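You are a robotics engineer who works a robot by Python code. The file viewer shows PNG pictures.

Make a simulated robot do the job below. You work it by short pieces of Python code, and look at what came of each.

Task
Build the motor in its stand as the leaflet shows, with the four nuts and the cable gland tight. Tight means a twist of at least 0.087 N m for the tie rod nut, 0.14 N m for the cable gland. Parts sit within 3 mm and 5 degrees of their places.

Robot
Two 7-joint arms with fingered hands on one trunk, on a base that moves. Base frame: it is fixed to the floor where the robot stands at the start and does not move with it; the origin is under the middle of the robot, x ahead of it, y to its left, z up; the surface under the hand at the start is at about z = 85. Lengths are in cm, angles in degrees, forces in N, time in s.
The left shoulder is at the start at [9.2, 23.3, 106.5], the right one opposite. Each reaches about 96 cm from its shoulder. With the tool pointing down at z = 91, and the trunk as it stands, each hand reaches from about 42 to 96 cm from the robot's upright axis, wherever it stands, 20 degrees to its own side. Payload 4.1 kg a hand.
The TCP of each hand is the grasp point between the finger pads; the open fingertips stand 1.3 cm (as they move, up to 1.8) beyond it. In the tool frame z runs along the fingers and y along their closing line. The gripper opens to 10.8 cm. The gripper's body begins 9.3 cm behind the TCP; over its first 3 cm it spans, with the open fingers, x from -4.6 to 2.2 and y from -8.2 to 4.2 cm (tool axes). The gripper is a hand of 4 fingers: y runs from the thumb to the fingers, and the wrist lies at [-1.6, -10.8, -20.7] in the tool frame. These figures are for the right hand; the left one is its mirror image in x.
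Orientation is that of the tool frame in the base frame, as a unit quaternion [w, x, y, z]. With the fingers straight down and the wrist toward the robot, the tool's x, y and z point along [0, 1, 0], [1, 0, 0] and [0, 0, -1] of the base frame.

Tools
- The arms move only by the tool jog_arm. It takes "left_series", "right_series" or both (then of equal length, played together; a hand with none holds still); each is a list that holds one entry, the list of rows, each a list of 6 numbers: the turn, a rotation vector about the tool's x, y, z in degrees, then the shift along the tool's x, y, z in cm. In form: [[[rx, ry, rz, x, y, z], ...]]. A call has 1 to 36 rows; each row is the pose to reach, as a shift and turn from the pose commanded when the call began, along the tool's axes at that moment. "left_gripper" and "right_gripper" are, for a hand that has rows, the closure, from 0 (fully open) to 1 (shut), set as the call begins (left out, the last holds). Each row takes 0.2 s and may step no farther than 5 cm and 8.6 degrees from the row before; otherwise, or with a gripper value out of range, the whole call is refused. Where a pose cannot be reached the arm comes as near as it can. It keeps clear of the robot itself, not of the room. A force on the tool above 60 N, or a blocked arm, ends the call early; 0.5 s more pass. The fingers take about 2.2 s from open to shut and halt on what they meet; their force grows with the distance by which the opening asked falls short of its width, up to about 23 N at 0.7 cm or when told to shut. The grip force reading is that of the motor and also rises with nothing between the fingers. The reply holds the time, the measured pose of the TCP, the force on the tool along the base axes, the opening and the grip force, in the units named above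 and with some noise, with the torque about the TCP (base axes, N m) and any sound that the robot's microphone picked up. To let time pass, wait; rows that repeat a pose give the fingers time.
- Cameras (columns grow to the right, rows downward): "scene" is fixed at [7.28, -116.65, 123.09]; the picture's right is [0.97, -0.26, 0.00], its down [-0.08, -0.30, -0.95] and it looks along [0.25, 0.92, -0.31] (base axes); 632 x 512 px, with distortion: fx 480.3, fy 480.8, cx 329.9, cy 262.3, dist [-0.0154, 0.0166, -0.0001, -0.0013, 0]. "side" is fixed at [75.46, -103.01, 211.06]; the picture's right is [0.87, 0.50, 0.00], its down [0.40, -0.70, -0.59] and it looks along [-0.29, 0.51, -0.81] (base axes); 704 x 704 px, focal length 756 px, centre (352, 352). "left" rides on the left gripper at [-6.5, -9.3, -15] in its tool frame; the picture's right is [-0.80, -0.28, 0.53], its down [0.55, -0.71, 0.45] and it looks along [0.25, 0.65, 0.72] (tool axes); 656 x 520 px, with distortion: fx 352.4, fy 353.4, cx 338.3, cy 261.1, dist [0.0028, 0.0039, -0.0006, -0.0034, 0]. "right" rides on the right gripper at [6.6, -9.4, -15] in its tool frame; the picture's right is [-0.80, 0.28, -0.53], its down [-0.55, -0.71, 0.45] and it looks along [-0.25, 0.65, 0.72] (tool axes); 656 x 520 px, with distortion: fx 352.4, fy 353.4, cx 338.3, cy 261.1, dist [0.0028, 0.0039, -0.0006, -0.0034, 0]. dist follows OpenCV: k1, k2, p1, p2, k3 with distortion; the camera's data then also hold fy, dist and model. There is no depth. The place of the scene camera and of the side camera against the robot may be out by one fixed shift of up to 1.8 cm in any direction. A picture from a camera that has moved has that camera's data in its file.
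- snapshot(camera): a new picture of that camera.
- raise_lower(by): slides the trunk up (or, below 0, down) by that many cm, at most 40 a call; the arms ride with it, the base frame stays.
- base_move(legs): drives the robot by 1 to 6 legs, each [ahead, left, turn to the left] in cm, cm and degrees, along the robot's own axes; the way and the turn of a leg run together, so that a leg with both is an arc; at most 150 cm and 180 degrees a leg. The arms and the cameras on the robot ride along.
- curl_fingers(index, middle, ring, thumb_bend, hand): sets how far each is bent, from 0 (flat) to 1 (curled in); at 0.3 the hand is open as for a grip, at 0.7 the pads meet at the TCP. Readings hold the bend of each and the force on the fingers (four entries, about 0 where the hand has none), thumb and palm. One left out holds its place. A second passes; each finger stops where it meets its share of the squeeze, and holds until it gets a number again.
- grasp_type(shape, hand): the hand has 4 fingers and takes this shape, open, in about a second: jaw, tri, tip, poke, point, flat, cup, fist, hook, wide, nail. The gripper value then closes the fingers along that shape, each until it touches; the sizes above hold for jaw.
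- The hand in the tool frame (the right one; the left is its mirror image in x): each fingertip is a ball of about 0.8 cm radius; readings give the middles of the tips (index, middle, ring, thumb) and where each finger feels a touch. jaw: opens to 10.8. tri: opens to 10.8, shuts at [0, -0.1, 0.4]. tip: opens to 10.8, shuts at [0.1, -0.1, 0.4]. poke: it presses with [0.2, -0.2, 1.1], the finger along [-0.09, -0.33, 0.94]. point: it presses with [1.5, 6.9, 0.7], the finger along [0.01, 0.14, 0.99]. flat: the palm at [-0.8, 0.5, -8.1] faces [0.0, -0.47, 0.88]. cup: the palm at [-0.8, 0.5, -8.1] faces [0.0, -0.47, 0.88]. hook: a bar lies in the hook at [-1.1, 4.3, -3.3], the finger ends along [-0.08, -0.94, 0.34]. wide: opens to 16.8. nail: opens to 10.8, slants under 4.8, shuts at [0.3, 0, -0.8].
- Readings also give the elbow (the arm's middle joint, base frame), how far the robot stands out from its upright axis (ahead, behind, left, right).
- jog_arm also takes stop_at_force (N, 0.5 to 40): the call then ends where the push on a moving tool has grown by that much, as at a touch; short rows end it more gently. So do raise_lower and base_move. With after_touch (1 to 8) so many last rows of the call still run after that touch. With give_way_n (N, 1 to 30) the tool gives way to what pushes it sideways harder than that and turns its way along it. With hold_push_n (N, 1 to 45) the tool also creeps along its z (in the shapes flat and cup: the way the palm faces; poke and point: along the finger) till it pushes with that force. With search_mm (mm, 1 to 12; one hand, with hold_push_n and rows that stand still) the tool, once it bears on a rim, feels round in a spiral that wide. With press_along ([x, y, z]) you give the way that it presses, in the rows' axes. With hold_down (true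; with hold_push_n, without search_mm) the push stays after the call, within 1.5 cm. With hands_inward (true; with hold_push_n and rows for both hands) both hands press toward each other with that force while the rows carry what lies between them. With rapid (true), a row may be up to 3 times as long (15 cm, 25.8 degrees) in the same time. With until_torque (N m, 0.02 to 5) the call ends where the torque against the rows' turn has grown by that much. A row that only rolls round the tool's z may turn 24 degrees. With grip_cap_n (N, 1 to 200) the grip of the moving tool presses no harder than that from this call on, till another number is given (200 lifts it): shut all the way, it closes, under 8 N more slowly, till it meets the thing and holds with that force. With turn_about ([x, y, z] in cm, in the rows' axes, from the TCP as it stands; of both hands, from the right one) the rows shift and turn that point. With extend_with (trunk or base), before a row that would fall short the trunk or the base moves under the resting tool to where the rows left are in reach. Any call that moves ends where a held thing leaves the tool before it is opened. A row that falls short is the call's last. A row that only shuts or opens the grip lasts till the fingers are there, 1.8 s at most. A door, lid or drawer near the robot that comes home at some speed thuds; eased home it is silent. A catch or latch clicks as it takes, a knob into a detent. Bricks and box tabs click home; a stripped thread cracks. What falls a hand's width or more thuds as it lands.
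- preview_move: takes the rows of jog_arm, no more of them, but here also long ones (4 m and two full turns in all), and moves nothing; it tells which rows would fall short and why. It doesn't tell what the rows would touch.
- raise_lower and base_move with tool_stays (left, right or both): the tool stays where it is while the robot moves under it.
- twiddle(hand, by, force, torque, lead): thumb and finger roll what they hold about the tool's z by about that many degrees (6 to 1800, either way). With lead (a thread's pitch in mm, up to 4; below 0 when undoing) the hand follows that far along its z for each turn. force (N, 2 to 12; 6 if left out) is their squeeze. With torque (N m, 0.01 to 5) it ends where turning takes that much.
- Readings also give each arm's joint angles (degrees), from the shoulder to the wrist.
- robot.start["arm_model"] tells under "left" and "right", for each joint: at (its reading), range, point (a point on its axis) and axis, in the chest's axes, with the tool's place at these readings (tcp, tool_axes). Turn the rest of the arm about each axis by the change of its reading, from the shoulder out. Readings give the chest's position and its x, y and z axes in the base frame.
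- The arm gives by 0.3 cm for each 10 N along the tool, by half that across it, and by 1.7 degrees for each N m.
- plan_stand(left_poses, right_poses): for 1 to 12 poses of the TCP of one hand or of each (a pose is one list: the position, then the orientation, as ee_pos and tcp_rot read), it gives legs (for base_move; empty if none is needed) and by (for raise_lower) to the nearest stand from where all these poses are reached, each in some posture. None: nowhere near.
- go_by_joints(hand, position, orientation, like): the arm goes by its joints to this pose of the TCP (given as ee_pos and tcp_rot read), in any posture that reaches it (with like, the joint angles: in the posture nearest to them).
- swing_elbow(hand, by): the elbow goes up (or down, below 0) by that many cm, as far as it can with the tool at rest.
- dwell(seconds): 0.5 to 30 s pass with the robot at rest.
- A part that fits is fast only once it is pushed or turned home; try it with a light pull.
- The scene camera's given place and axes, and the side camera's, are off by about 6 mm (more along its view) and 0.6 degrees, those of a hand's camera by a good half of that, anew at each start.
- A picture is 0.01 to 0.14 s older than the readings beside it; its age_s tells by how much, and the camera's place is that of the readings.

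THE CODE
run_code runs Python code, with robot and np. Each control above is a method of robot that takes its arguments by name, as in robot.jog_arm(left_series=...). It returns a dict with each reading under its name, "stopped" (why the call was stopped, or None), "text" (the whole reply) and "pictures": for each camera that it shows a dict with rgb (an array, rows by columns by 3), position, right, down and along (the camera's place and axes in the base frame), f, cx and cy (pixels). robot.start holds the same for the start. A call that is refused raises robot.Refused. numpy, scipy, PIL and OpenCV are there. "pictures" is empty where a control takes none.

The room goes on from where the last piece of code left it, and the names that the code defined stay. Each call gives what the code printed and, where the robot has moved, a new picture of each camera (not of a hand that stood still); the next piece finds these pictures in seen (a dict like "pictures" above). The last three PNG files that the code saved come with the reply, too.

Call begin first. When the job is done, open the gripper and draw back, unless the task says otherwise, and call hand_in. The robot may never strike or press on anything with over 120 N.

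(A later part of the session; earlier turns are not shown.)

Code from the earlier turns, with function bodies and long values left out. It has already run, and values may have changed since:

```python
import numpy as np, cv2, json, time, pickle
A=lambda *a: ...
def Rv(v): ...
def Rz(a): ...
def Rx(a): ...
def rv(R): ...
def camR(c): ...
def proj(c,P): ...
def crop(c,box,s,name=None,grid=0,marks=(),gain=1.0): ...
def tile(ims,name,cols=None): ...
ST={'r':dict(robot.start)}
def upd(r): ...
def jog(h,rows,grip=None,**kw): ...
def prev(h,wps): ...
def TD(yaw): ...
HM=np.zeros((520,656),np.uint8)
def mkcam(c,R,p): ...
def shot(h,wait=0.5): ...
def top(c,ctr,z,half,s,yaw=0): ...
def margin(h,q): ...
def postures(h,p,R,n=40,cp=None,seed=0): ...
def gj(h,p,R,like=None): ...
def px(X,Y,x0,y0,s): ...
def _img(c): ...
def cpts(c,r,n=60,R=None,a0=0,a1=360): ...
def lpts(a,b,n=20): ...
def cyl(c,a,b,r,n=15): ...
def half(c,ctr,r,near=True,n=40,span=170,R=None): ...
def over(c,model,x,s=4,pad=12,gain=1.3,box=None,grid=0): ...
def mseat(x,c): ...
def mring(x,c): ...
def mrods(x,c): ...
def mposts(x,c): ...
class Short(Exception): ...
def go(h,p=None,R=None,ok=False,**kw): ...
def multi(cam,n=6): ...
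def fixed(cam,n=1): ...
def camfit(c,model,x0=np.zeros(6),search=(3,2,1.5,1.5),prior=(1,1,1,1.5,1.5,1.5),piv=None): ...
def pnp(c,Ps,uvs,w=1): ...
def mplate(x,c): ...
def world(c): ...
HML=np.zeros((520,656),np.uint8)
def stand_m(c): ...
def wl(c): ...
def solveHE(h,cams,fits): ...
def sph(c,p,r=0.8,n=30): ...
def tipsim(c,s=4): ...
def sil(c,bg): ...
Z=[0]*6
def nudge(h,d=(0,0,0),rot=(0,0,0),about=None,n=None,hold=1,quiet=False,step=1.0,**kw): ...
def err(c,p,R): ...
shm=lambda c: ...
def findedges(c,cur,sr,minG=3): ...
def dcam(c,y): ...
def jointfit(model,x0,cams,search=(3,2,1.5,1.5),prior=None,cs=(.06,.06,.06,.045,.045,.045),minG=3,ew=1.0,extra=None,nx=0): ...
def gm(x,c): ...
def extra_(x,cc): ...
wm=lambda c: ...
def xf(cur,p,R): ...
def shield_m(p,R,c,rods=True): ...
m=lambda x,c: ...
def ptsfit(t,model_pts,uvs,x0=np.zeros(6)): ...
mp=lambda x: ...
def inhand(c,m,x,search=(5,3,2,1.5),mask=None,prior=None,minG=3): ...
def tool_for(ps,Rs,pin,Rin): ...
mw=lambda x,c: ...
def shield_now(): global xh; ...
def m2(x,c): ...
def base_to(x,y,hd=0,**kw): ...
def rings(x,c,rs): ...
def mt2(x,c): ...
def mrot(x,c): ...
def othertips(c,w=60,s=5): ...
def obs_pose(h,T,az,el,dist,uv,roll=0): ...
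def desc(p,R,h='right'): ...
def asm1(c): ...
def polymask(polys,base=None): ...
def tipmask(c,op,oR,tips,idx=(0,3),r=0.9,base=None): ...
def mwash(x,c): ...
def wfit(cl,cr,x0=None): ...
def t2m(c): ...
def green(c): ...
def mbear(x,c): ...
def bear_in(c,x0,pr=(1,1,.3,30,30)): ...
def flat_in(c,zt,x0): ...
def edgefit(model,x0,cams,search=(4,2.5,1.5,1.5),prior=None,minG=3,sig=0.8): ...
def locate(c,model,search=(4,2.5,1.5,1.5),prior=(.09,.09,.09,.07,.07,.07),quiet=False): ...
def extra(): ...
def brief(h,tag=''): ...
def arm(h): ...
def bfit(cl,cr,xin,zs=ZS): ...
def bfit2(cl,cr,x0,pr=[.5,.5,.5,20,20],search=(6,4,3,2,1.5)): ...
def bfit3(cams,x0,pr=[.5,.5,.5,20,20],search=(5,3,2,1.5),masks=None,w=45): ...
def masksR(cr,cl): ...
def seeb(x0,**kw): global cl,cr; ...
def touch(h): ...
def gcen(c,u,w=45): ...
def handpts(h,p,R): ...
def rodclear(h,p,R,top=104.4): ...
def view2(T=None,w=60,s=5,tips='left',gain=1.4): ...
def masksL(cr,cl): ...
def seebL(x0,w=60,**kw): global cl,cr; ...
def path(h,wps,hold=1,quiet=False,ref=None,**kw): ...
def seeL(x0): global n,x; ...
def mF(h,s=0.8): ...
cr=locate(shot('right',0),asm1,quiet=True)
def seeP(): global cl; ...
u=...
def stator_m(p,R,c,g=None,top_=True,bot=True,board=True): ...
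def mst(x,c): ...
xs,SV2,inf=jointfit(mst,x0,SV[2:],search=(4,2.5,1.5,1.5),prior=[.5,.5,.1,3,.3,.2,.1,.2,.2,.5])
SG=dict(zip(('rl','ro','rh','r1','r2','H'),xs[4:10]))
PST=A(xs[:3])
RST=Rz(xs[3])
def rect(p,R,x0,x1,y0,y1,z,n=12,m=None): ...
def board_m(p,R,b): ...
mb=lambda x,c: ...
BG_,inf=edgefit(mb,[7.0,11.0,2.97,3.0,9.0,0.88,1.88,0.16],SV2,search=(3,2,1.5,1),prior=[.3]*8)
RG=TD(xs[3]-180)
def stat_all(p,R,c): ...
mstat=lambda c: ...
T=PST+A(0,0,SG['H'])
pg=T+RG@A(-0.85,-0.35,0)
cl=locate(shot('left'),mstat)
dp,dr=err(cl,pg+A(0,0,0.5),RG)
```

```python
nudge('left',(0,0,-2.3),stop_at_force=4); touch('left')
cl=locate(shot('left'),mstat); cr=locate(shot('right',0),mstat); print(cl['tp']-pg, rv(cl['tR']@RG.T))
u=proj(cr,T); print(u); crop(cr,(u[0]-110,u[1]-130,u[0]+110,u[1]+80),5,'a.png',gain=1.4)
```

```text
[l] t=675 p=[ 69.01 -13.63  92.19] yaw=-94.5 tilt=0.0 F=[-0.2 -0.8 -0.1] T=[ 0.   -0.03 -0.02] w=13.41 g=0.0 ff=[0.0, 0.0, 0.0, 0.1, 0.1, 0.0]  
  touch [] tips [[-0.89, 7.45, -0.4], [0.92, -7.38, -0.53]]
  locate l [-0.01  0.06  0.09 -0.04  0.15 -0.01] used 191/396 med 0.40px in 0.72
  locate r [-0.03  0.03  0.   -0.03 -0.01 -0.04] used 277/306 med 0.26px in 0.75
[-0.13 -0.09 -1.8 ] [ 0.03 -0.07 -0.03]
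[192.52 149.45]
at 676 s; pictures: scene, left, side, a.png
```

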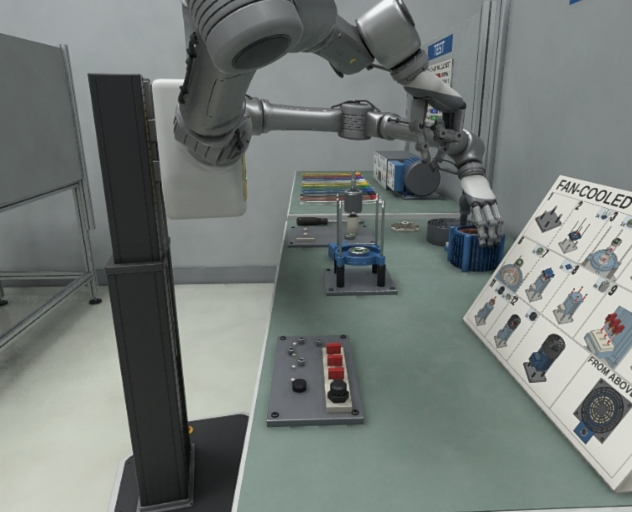

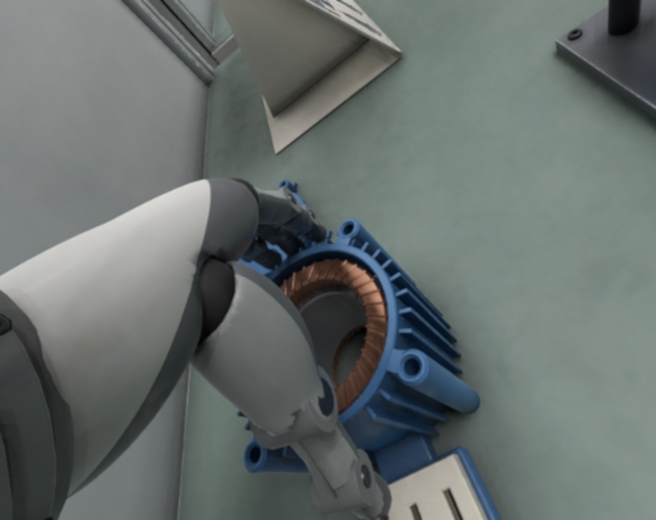

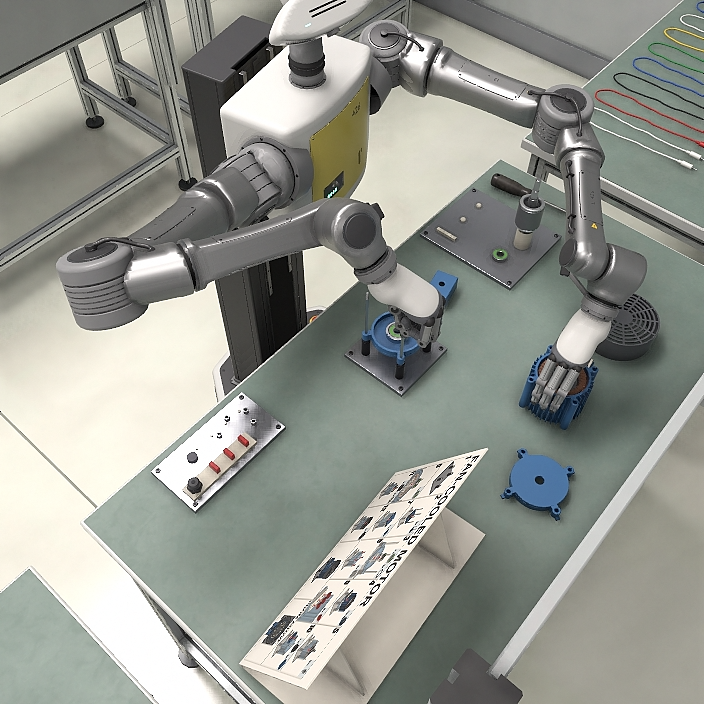

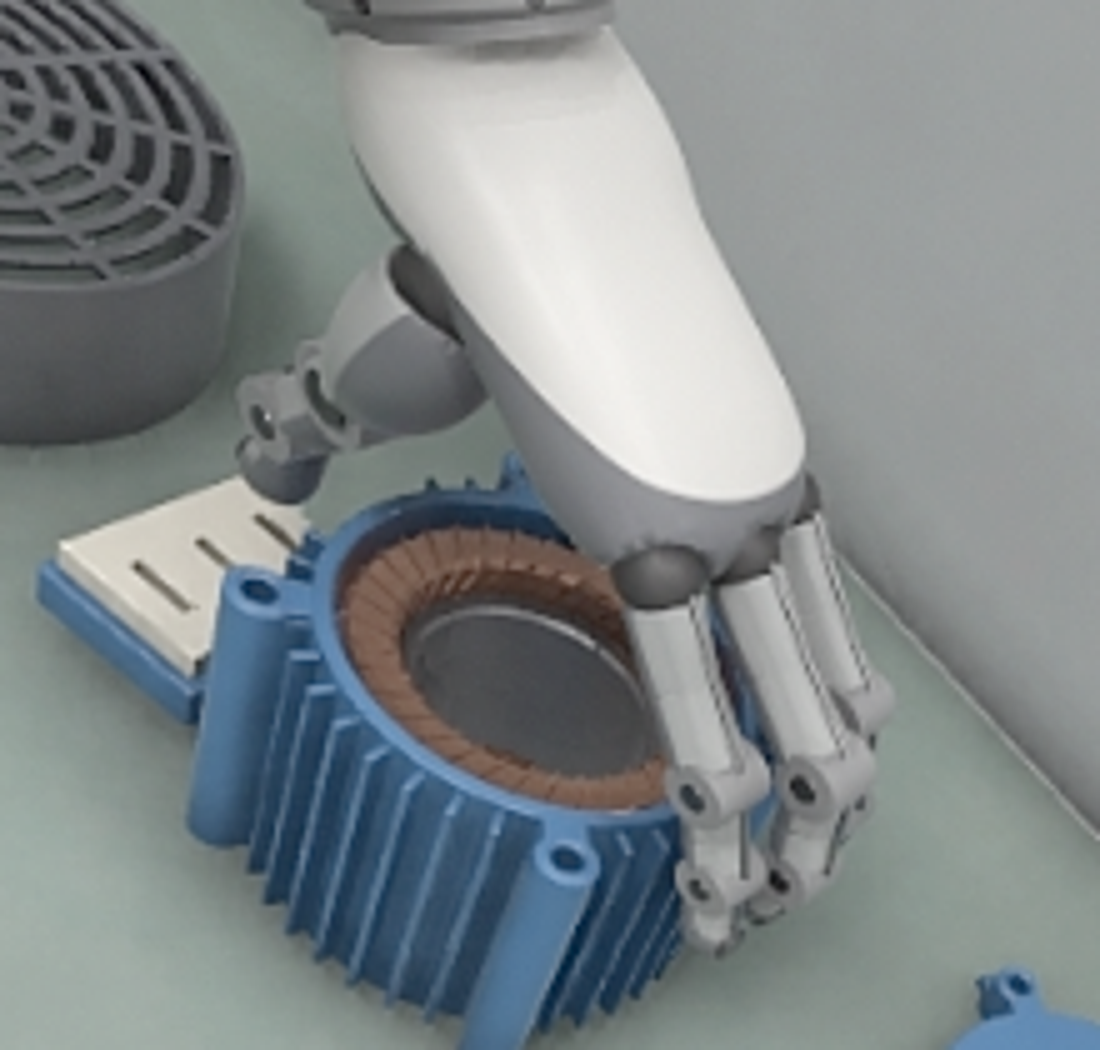

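```python
nudge('left',(0.1,0.05,-0.4),stop_at_force=4)
jog('left',[Z]*8,grip=1.0,grip_cap_n=200); brief('left'); mF('left'); print(ST['r']['left_fingertips'])
cl=shot('left'); cl['mask']=HML; cr=locate(shot('right',0),mstat)
u=proj(cr,T); crop(cr,(u[0]-110,u[1]-130,u[0]+110,u[1]+80),5,'a.png',gain=1.4)
```

```text
[l] t=676 p=[ 69.06 -13.56  91.76] yaw=-94.5 tilt=0.0 F=[0.7 0.2 0. ] T=[0.01 0.   0.03] w=13.41 g=0.1 ff=[0.1, 0.0, 0.1, 0.0, 0.0, 0.0]  
[l] t=680 p=[ 69.23 -13.52  91.77] yaw=-94.7 tilt=0.1 F=[0.4 3.7 1.6] T=[-0.06 -0.02  0.02] w=10.74 g=23.2 ff=[13.3, 10.2, 7.2, 0.0, 34.0, 0.0]  
  meanF [-0.12, 3.21, 2.18] ff [13.9, 10.9, 8.5, 0.0, 36.2, 0.0] w 10.67
  touch [' [[-0.71, 5.96, -2.0], [0.98, 6.24, 0.19], [2.62, 6.02, -0.15], [0.52, -5.2, -2.14]]'] tips [[-1.05, 6.62, 0.01], [0.75, -5.88, 0.14]]
[[-1.05, 6.62, 0.01], [0.95, 6.69, 0.22], [2.74, 6.51, -0.1], [0.75, -5.88, 0.14]]
  locate r [-0.01  0.04  0.   -0.02 -0.01 -0.05] used 264/306 med 0.28px in 0.77
at 681 s; pictures: scene, left, side, a.png
```

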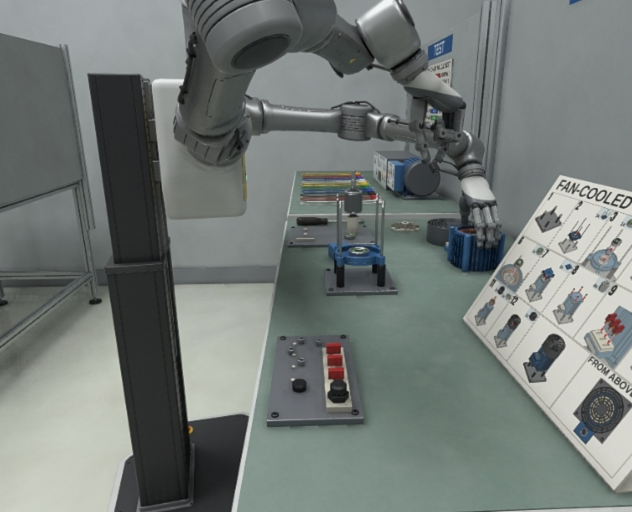

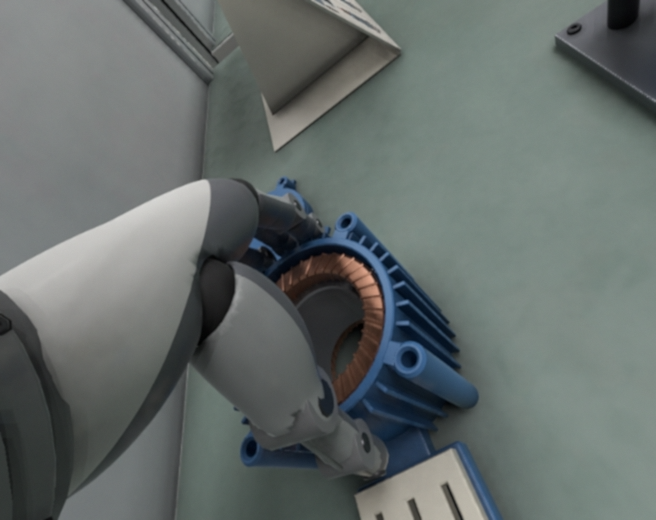

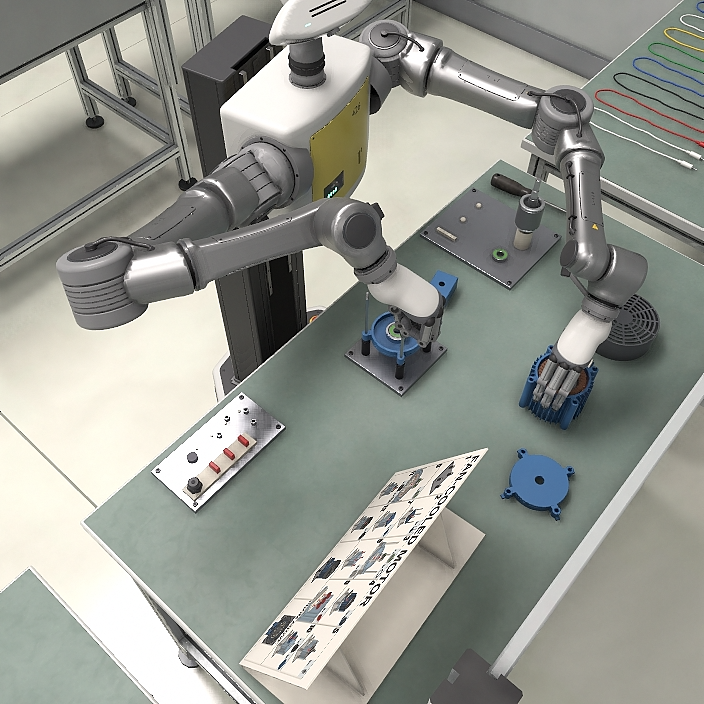

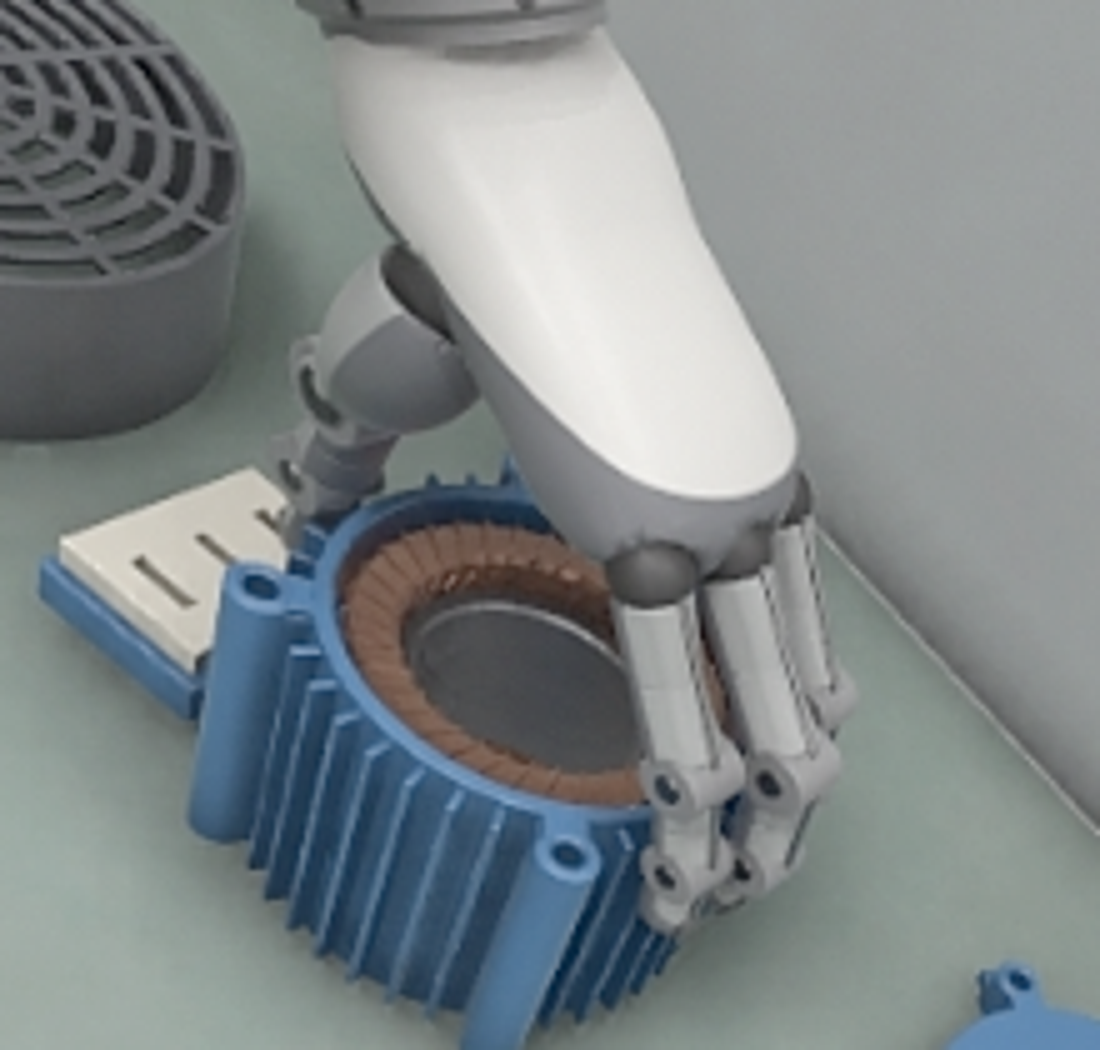

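```python
nudge('left',(0,0.05,1.8),step=0.3); mF('left'); print(ST['r']['left_torque'])
def fitpose(model,p,R,cams,search=(4,2.5,1.5,1.5),prior=(.5,.5,.5,3,3,3),show=True,s=4):
    m=lambda x,c: model(p+x[:3],Rv(x[3:6])@R,c)
    x,inf=edgefit(m,np.zeros(6),cams,search=search,prior=list(prior)); 
    if show: print('  fit',x,inf); tile([over(c,m,x,s) for c in cams],'a.png')
    return p+x[:3],Rv(x[3:6])@R
cl=shot('left'); cl['mask']=HML
cr2=shot('right',0); cr2=mkcam(cr2,camR(cr),cr['position']); cr2['mask']=HM
ps,Rs=fitpose(stat_all,PST+A(0,0,1.4),RST,[cl,cr2],search=(6,4,2.5,1.5,1.5))
print(ps-PST,rv(Rs@RST.T))
```

```text
[l] t=683 p=[ 69.03 -13.49  92.7 ] yaw=-94.6 tilt=0.5 F=[ -2.8   2.9 -19.7] T=[-0.23  0.05  0.03] w=10.82 g=23.1 ff=[11.8, 8.9, 5.3, 0.1, 28.2, 0.1]  
  meanF [-3.49, 2.99, -18.82] ff [11.8, 9.2, 4.3, 0.0, 27.6, 0.0] w 10.82
  touch [' [[-0.91, 5.86, -0.71], [1.07, 6.23, 0.18], [2.76, 6.0, -0.11], [0.57, -5.17, -1.14]]'] tips [[-1.0, 6.48, 0.17], [0.66, -5.89, 0.18]]
[-0.2, 0.09, 0.02]
  fit [-0.06  0.38 -0.53  2.04  1.    0.58] used 331/702 med 0.72px in 0.42
[-0.06  0.38  0.87] [2.04 1.   0.58]
at 685 s; pictures: scene, left, side
```

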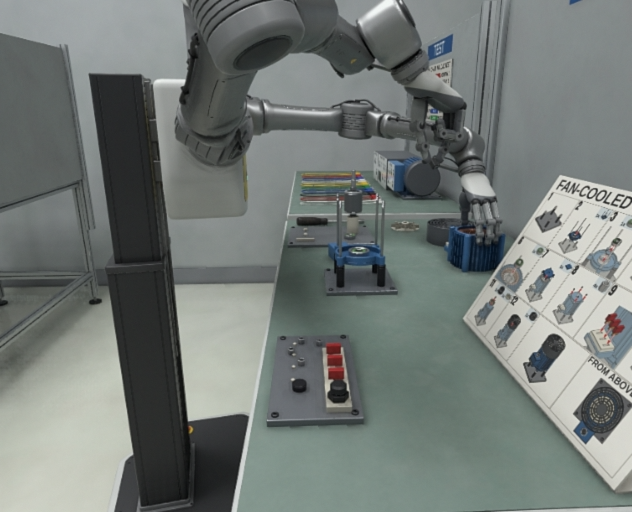

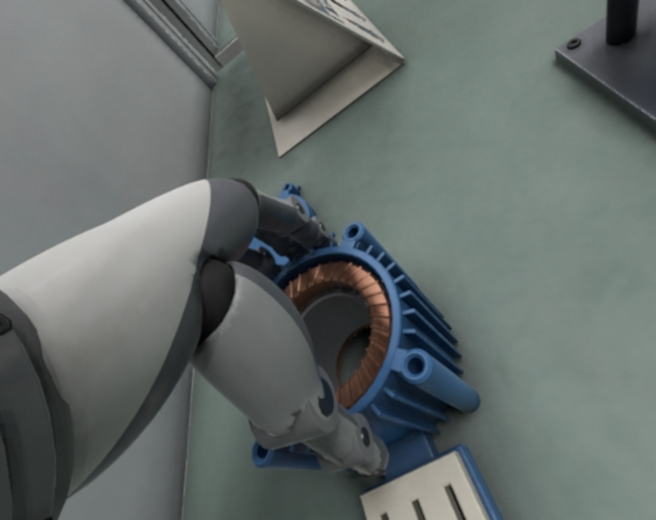

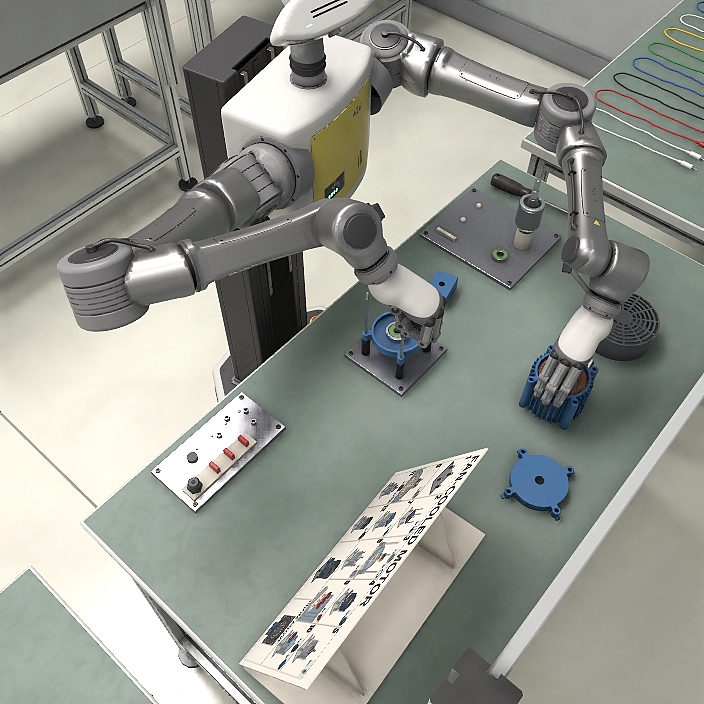

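```python
nudge('left',(0,0,0.8),step=0.2); mF('left',1.0); print(ST['r']['left_torque'])
cl=shot('left'); cl['mask']=HML
cr2=shot('right',0); cr2=mkcam(cr2,camR(cr),cr['position']); cr2['mask']=HM
best=[]
for dz in (0.3,0.7,1.1,1.5):
    m=lambda x,c: stat_all(PST+A(0,0,dz)+x[:3],Rv(x[3:6])@RST,c)
    y,inf=edgefit(m,np.zeros(6),[cl,cr2],search=(4,2.5,1.5,1.5),prior=[.5,.5,.5,3,3,3]); print(dz,y,inf); best.append((float(inf.split()[-1]),dz,y))
_,dz,y=max(best,key=lambda a:a[0]); ps,Rs=fitpose(stat_all,PST+A(0,0,dz)+y[:3],Rv(y[3:])@RST,[cl,cr2]); print(ps-PST,rv(Rs@RST.T))
```

```text
[l] t=686 p=[ 68.91 -13.43  93.78] yaw=-94.7 tilt=0.5 F=[ -6.8   3.2 -13.1] T=[0.12 0.07 0.04] w=10.91 g=23.0 ff=[9.8, 9.8, 3.8, 0.0, 24.4, 0.0]  
  meanF [-5.77, 3.28, -12.86] ff [9.7, 10.0, 3.7, 0.1, 24.3, 0.0] w 10.91
  touch [' [[-0.95, 5.76, 0.05], [0.98, 6.23, 0.21], [2.65, 5.97, -0.14], [0.77, -5.2, -0.08]]'] tips [[-1.04, 6.28, 0.0], [0.74, -5.78, 0.15]]
[0.08, 0.06, 0.0]
0.3 [ 0.01  0.06 -0.33 -0.1  -0.06  0.11] used 473/702 med 0.28px in 0.78
0.7 [-0.04  0.21 -0.36  1.49  0.73  0.41] used 360/702 med 0.67px in 0.42
1.1 [-0.03  0.2  -0.2   1.13  0.47  0.48] used 300/702 med 0.69px in 0.42
1.5 [ 0.11  0.17 -0.16  0.42 -0.4   0.91] used 306/702 med 0.72px in 0.43
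  fit [ 0.   -0.   -0.   -0.04 -0.   -0.02] used 472/702 med 0.29px in 0.78
[ 0.01  0.05 -0.03] [-0.14 -0.06  0.1 ]
at 688 s; pictures: scene, left, side
```

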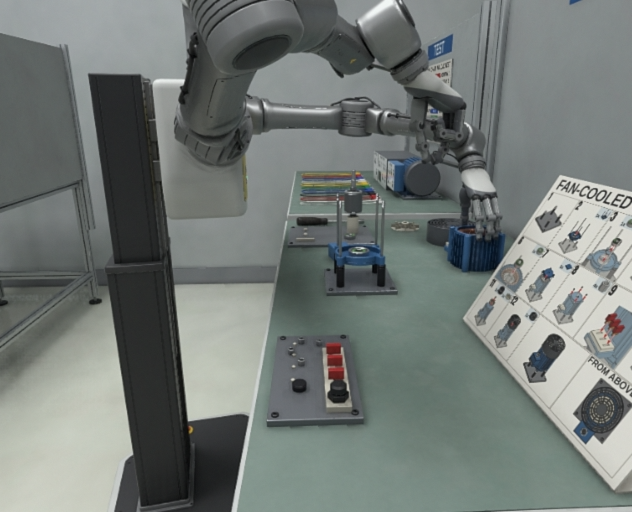

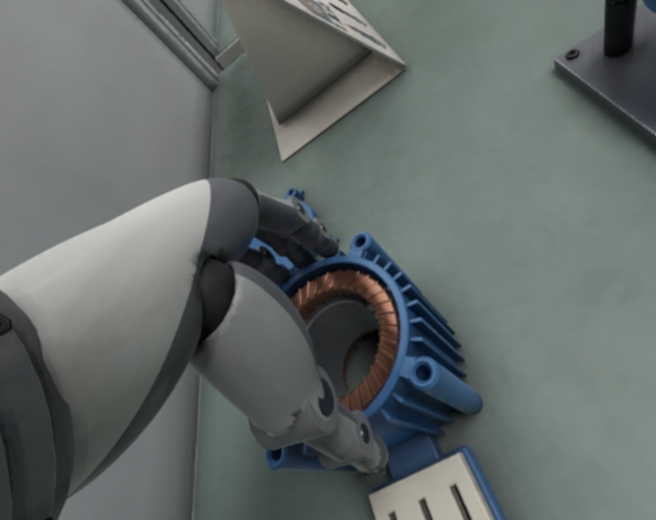

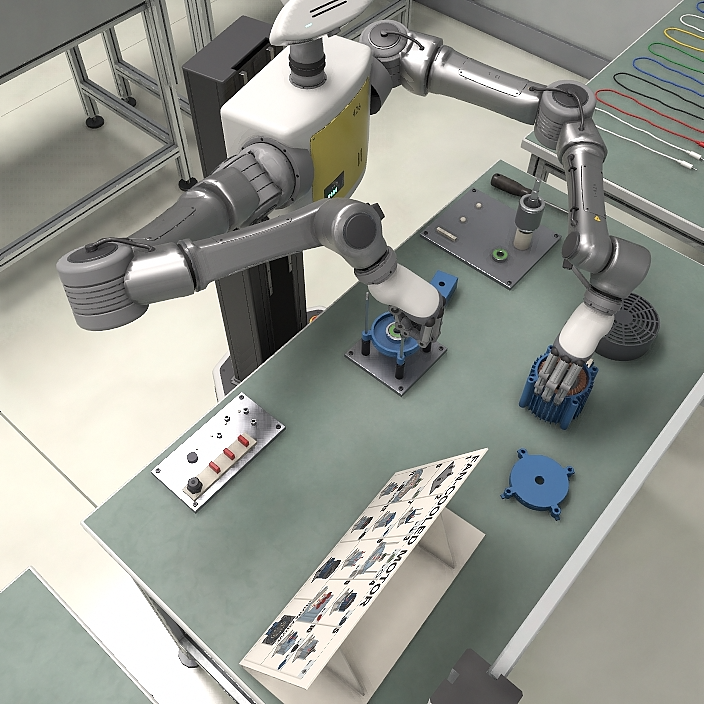

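```python
nudge('left',(0,0,-0.5),n=3); jog('left',[Z]*4,grip=0.22); brief('left')
cl=locate(shot('left'),mstat); dp,dr=err(cl,pg+A(0,0.0,-2.0),RG); print(dp,dr); nudge('left',dp,dr,stop_at_force=5)
jog('left',[Z]*8,grip=1.0,grip_cap_n=200); mF('left')
for k in range(7):
    nudge('left',(0,0,0.2),n=2,hold=0,quiet=True); r=upd(robot.dwell(seconds=0.6))
    print(k,'z',r['left_ee_pos'][2],'F',r['left_mean force'],'T',r['left_torque'],'ff',r['left_finger forces'],[l for l in r['text'].split('\n') if l.startswith('left_touch')])
```

```text
[l] t=689 p=[ 68.91 -13.44  93.73] yaw=-94.6 tilt=0.4 F=[-6.4  4.6 -3.9] T=[ 0.11  0.   -0.03] w=10.92 g=23.1 ff=[9.1, 9.2, 3.5, 0.0, 25.1, 0.1]  
[l] t=692 p=[ 69.03 -13.39  93.75] yaw=-94.6 tilt=0.4 F=[ 0.8  1.1 -0.8] T=[-0.02  0.02  0.  ] w=13.13 g=0.1 ff=[0.0, 0.0, 0.1, 0.1, 0.0, 0.0]  
  locate l [ 0.05  0.01  0.04  0.04  0.14 -0.01] used 198/396 med 0.27px in 0.73
[ 0.14 -0.11 -1.8 ] [-0.23 -0.18  0.09]
[l] t=694 p=[ 69.18 -13.64  92.22] yaw=-94.6 tilt=0.4 F=[-0.5  0.3  0.5] T=[ 0.04 -0.01  0.01] w=13.13 g=0.1 ff=[0.1, 0.0, 0.1, 0.1, 0.1, 0.1]  
  meanF [-1.09, 4.7, 2.52] ff [12.2, 11.2, 5.5, 0.1, 34.8, 0.0] w 10.78
  touch [' [[-0.7, 5.96, -1.68], [0.89, 6.2, 0.15], [2.61, 5.93, -0.08], [0.53, -5.38, -1.27]]'] tips [[-0.96, 6.54, 0.03], [0.7, -5.93, 0.21]]
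0 z 92.24 F [-0.97, 4.55, -0.22] T [-0.03, 0.0, 0.04] ff [11.8, 11.6, 6.1, 0.1, 33.4, 0.1] ['left_touch: [[-0.84, 6.01, -1.7], [0.9, 6.21, 0.24], [2.57, 5.92, -0.09], [0.57, -5.28, -1.21]]']
1 z 92.25 F [-0.97, 4.12, -4.3] T [-0.03, 0.02, 0.05] ff [12.1, 12.2, 7.8, 0.0, 35.7, 0.1] ['left_touch: [[-0.83, 6.09, -1.64], [0.85, 6.23, 0.08], [2.42, 5.99, -0.09], [0.59, -5.25, -1.2]]']
2 z 92.24 F [-0.71, 2.98, -8.16] T [-0.11, 0.0, 0.08] ff [11.4, 12.6, 8.7, 0.1, 34.9, 0.0] ['left_touch: [[-0.85, 5.9, -1.55], [0.89, 6.13, 0.35], [2.5, 6.0, 0.03], [0.62, -5.27, -1.2]]']
3 z 92.28 F [-0.67, 3.05, -12.02] T [-0.25, 0.06, 0.05] ff [10.5, 13.2, 9.5, 0.1, 35.0, 0.1] ['left_touch: [[-0.8, 6.02, -1.58], [0.88, 6.16, 0.41], [2.5, 5.93, -0.04], [0.58, -5.24, -1.29]]']
4 z 92.39 F [-0.71, 2.66, -15.04] T [-0.23, 0.07, 0.14] ff [10.4, 13.2, 10.4, 0.2, 35.4, 0.0] ['left_touch: [[-0.79, 5.96, -1.59], [0.87, 6.17, 0.35], [2.45, 5.9, -0.07], [0.64, -5.36, -1.31]]']
5 z 92.44 F [-1.7, 4.62, -16.81] T [-0.29, 0.11, 0.06] ff [12.7, 9.9, 4.5, 0.0, 31.6, 0.0] ['left_touch: [[-0.81, 6.06, -0.85], [0.95, 6.21, 0.28], [2.72, 5.96, -0.08], [0.62, -5.15, -1.14]]']
6 z 92.58 F [-1.18, 4.9, -18.86] T [-0.25, 0.1, 0.09] ff [12.7, 10.1, 3.8, 0.1, 30.6, 0.0] ['left_touch: [[-0.77, 6.02, -0.95], [1.02, 6.32, 0.32], [2.67, 5.98, -0.1], [0.63, -5.18, -1.19]]']
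at 708 s; pictures: scene, left, side
```

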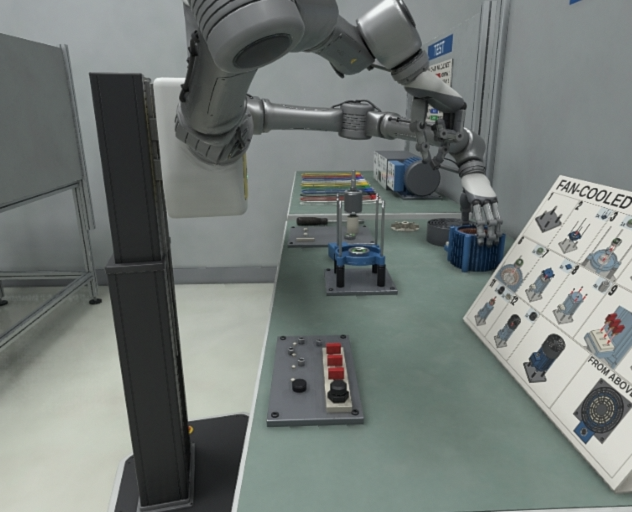

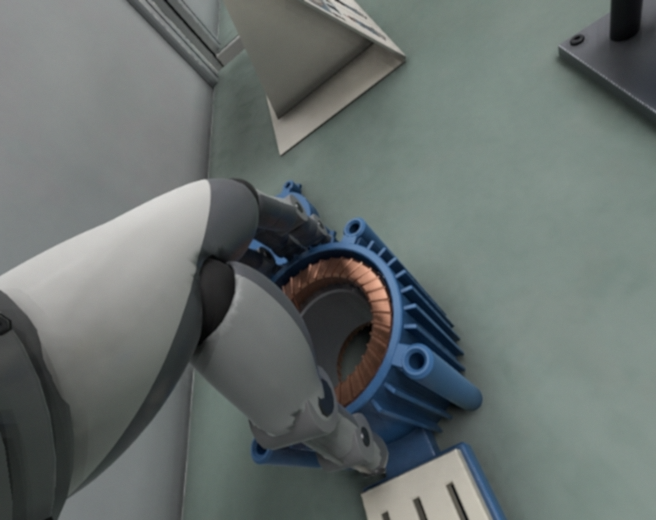

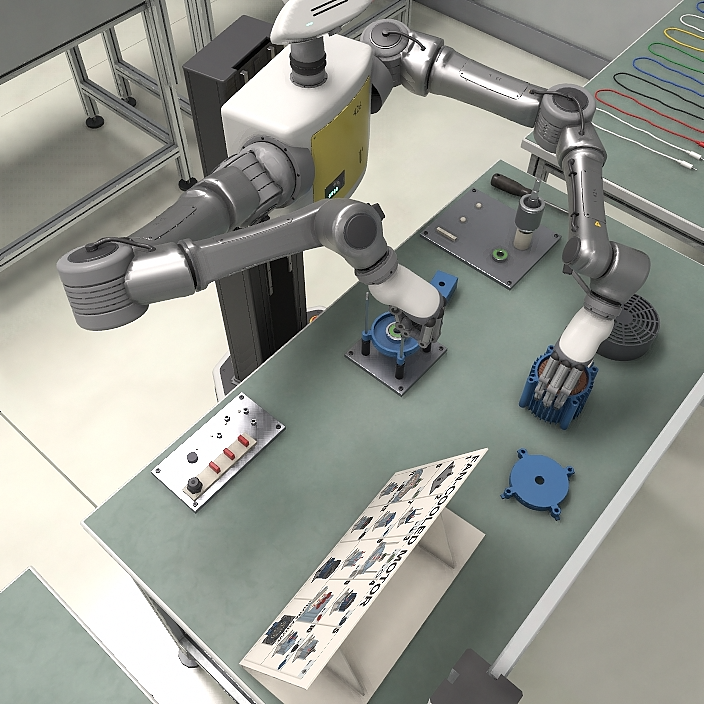

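```python
nudge('left',(0,0,-1.0),n=4); jog('left',[Z]*4,grip=0.22); brief('left')
cl=locate(shot('left'),mstat); dp,dr=err(cl,pg+A(0,0.0,-0.8),RG); print(dp,dr); nudge('left',dp,dr,stop_at_force=5)
jog('left',[Z]*8,grip=1.0,grip_cap_n=200); mF('left')
def loadtest(h,n,d=0.2):
    for k in range(n):
        nudge(h,(0,0,d),n=2,hold=0,quiet=True); r=upd(robot.dwell(seconds=0.6))
        print(k,'z',r[h+'_ee_pos'][2],'F',r[h+'_mean force'],'T',r[h+'_torque'],'ff',r[h+'_finger forces'],[l for l in r['text'].split('\n') if l.startswith(h+'_touch')])
loadtest('left',8)
```

```text
[l] t=710 p=[ 69.28 -13.34  92.43] yaw=-94.4 tilt=0.9 F=[-2.3  8.8 -1.9] T=[-0.39  0.07  0.08] w=10.71 g=23.2 ff=[12.2, 9.6, 3.7, 0.0, 31.9, 0.1]  
[l] t=712 p=[ 69.28 -13.37  92.4 ] yaw=-94.5 tilt=0.8 F=[-0.7 -0.5  0.1] T=[ 0.01 -0.01  0.  ] w=13.09 g=0.0 ff=[0.0, 0.0, 0.0, 0.0, 0.0, 0.0]  
  locate l [-0.01  0.05  0.04 -0.02  0.06 -0.09] used 191/396 med 0.37px in 0.72
[-0.1  -0.11  0.72] [ 0.69 -0.05 -0.1 ]
[l] t=714 p=[ 69.05 -13.74  93.21] yaw=-94.4 tilt=0.3 F=[ 0.   0.1 -0.7] T=[0.   0.   0.05] w=13.09 g=0.1 ff=[0.1, 0.0, 0.1, 0.0, 0.1, 0.1]  
  meanF [-1.55, -2.33, 5.65] ff [23.1, 6.0, 5.6, 0.0, 32.2, 0.1] w 10.59
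  touch [' [[-0.79, 5.52, -0.43], [0.84, 5.82, 0.34], [2.61, 5.62, -0.06], [0.8, -5.71, -0.39]]'] tips [[-0.94, 6.27, 0.29], [0.82, -6.23, 0.17]]
0 z 93.6 F [-2.07, -2.49, 2.2] T [0.13, 0.04, 0.1] ff [22.6, 5.9, 5.8, 0.0, 31.3, 0.0] ['left_touch: [[-0.85, 5.49, -0.38], [1.02, 5.8, 0.29], [2.63, 5.61, 0.02], [0.82, -5.69, -0.31]]']
1 z 93.62 F [-2.01, -2.78, 0.55] T [0.08, 0.06, 0.06] ff [22.3, 5.9, 6.0, 0.0, 30.8, 0.0] ['left_touch: [[-0.81, 5.47, -0.36], [1.0, 5.81, 0.32], [2.61, 5.65, 0.0], [0.76, -5.71, -0.3]]']
2 z 93.58 F [-1.82, -2.75, -3.56] T [-0.07, 0.06, 0.03] ff [21.7, 5.8, 6.2, 0.0, 28.8, 0.0] ['left_touch: [[-0.71, 5.52, -0.27], [1.05, 5.81, 0.27], [2.6, 5.61, 0.14], [0.81, -5.67, -0.28]]']
3 z 93.71 F [-2.47, -4.37, -5.27] T [-0.07, 0.05, 0.06] ff [20.6, 6.0, 6.0, 0.0, 26.2, 0.0] ['left_touch: [[-0.72, 5.51, -0.23], [1.01, 5.74, 0.28], [2.53, 5.67, 0.11], [0.85, -5.69, -0.23]]']
4 z 93.84 F [-2.55, -3.66, -6.25] T [0.01, 0.1, 0.08] ff [20.6, 6.4, 6.9, 0.0, 28.7, 0.0] ['left_touch: [[-0.63, 5.49, -0.04], [0.94, 5.82, 0.27], [2.57, 5.63, 0.1], [0.71, -5.66, 0.05]]']
5 z 93.9 F [-4.35, -3.02, -6.88] T [-0.01, 0.1, 0.04] ff [19.0, 6.7, 6.9, 0.0, 27.3, 0.1] ['left_touch: [[-0.74, 5.47, -0.06], [0.94, 5.73, 0.34], [2.53, 5.67, 0.11], [0.81, -5.65, 0.13]]']
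6 z 94.76 F [0.58, -1.04, 1.86] T [-0.09, -0.05, 0.02] ff [0.0, 0.0, 2.1, 0.1, 0.0, 0.0] ['left_touch: [-, -, [2.74, 5.51, 0.57], -]']
7 z 94.68 F [-0.39, -1.28, 1.17] T [-0.06, 0.01, -0.05] ff [0.1, 0.0, 2.3, 0.0, 0.1, 0.0] ['left_touch: [-, -, [2.43, 5.49, 0.86], -]']
at 731 s; pictures: scene, left, side
```

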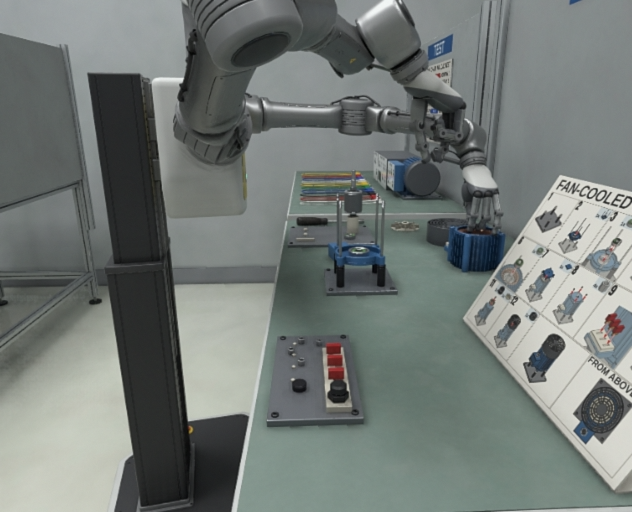

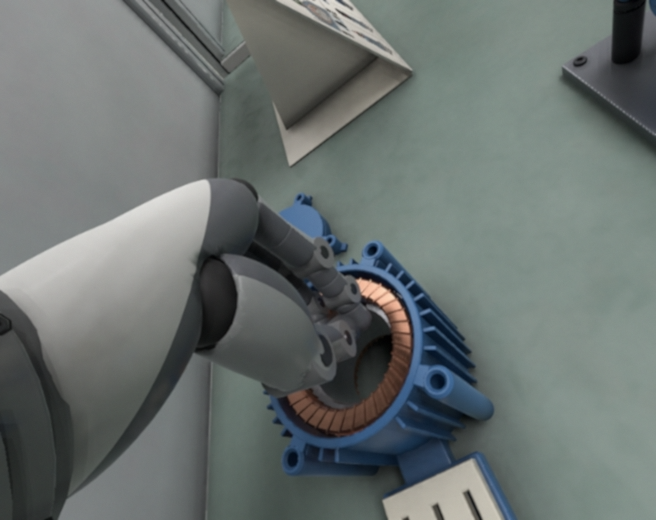

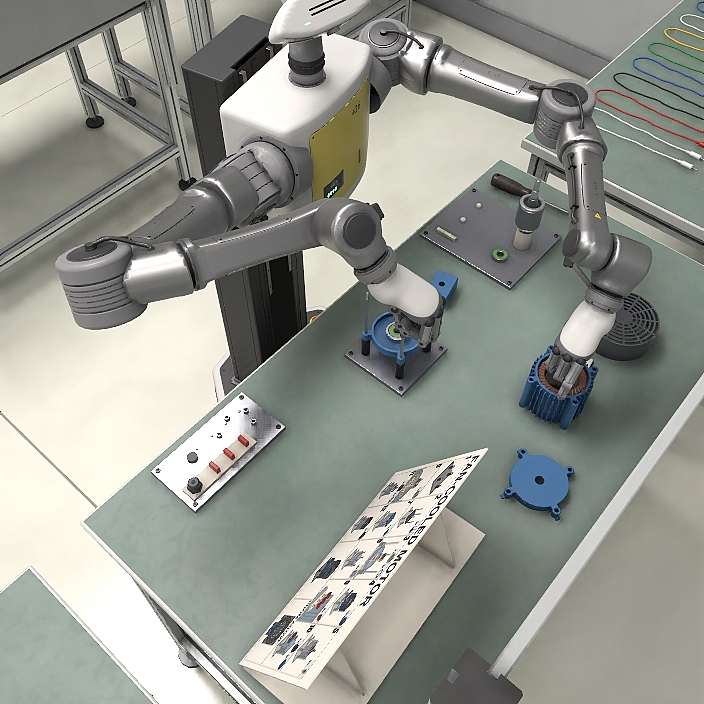

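```python
nudge('left',(0,0,5),step=1.0); upd(robot.grasp_type(shape='tri',hand='left'))
for g in (0.45,0.55,0.65,0.75):
    jog('left',[Z]*3,grip=g); print(g,ST['r']['left_gripper_width'],ST['r']['left_fingertips'])
cl=locate(shot('left'),mstat); cr=locate(shot('right',0),mstat)
u=proj(cr,T+A(0,0,4)); crop(cr,(u[0]-110,u[1]-130,u[0]+110,u[1]+90),5,'a.png',gain=1.4)
# inner geometry
def minn(x,c):
    return [cpts(T+A(0,0,-x[0]),x[1],50),cpts(T+A(0,0,-x[0]),x[2],50),half(c,T+A(0,0,-x[3]),x[4],False,30,140),half(c,T+A(0,0,-x[5]),x[4],False,14,60)]
xi,inf=edgefit(minn,[0.5,3.25,4.35,2.0,2.8,6.9],SV2,search=(5,4,3,2,1.5),prior=[.5,.3,.3,.6,.2,1]); print(xi,inf)
tile([over(c,minn,xi,5) for c in SV2],'b.png',2)
```

```text
[l] t=733 p=[ 69.08 -13.73  99.67] yaw=-94.5 tilt=0.2 F=[ 0.1 -0.8 -0.1] T=[-0.02 -0.01  0.02] w=0.01 g=22.8 ff=[0.1, 0.0, 0.0, 0.0, 0.1, 0.0]  
0.45 5.88 [[-0.88, 3.71, 0.42], [0.96, 3.7, 0.4], [2.7, -0.76, -5.99], [0.41, -3.78, 0.38]]
0.55 4.73 [[-0.9, 3.22, 0.34], [0.96, 3.14, 0.42], [2.7, -0.76, -5.99], [0.35, -3.24, 0.33]]
0.65 3.8 [[-0.89, 2.55, 0.44], [1.03, 2.55, 0.3], [2.7, -0.76, -5.99], [0.24, -2.73, 0.24]]
0.75 2.6 [[-1.05, 2.13, 0.32], [0.97, 2.11, 0.44], [2.7, -0.76, -5.99], [0.12, -2.23, 0.34]]
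  locate l [ 0.03  0.06  0.03 -0.08  0.09 -0.05] used 222/396 med 0.25px in 0.80
  locate r [-0.03  0.03  0.03 -0.01 -0.   -0.03] used 292/306 med 0.22px in 0.83
[0.5  3.37 4.38 1.88 2.83 7.37] used 505/576 med 0.32px in 0.75
at 739 s; pictures: scene, left, side, a.png, b.png
```

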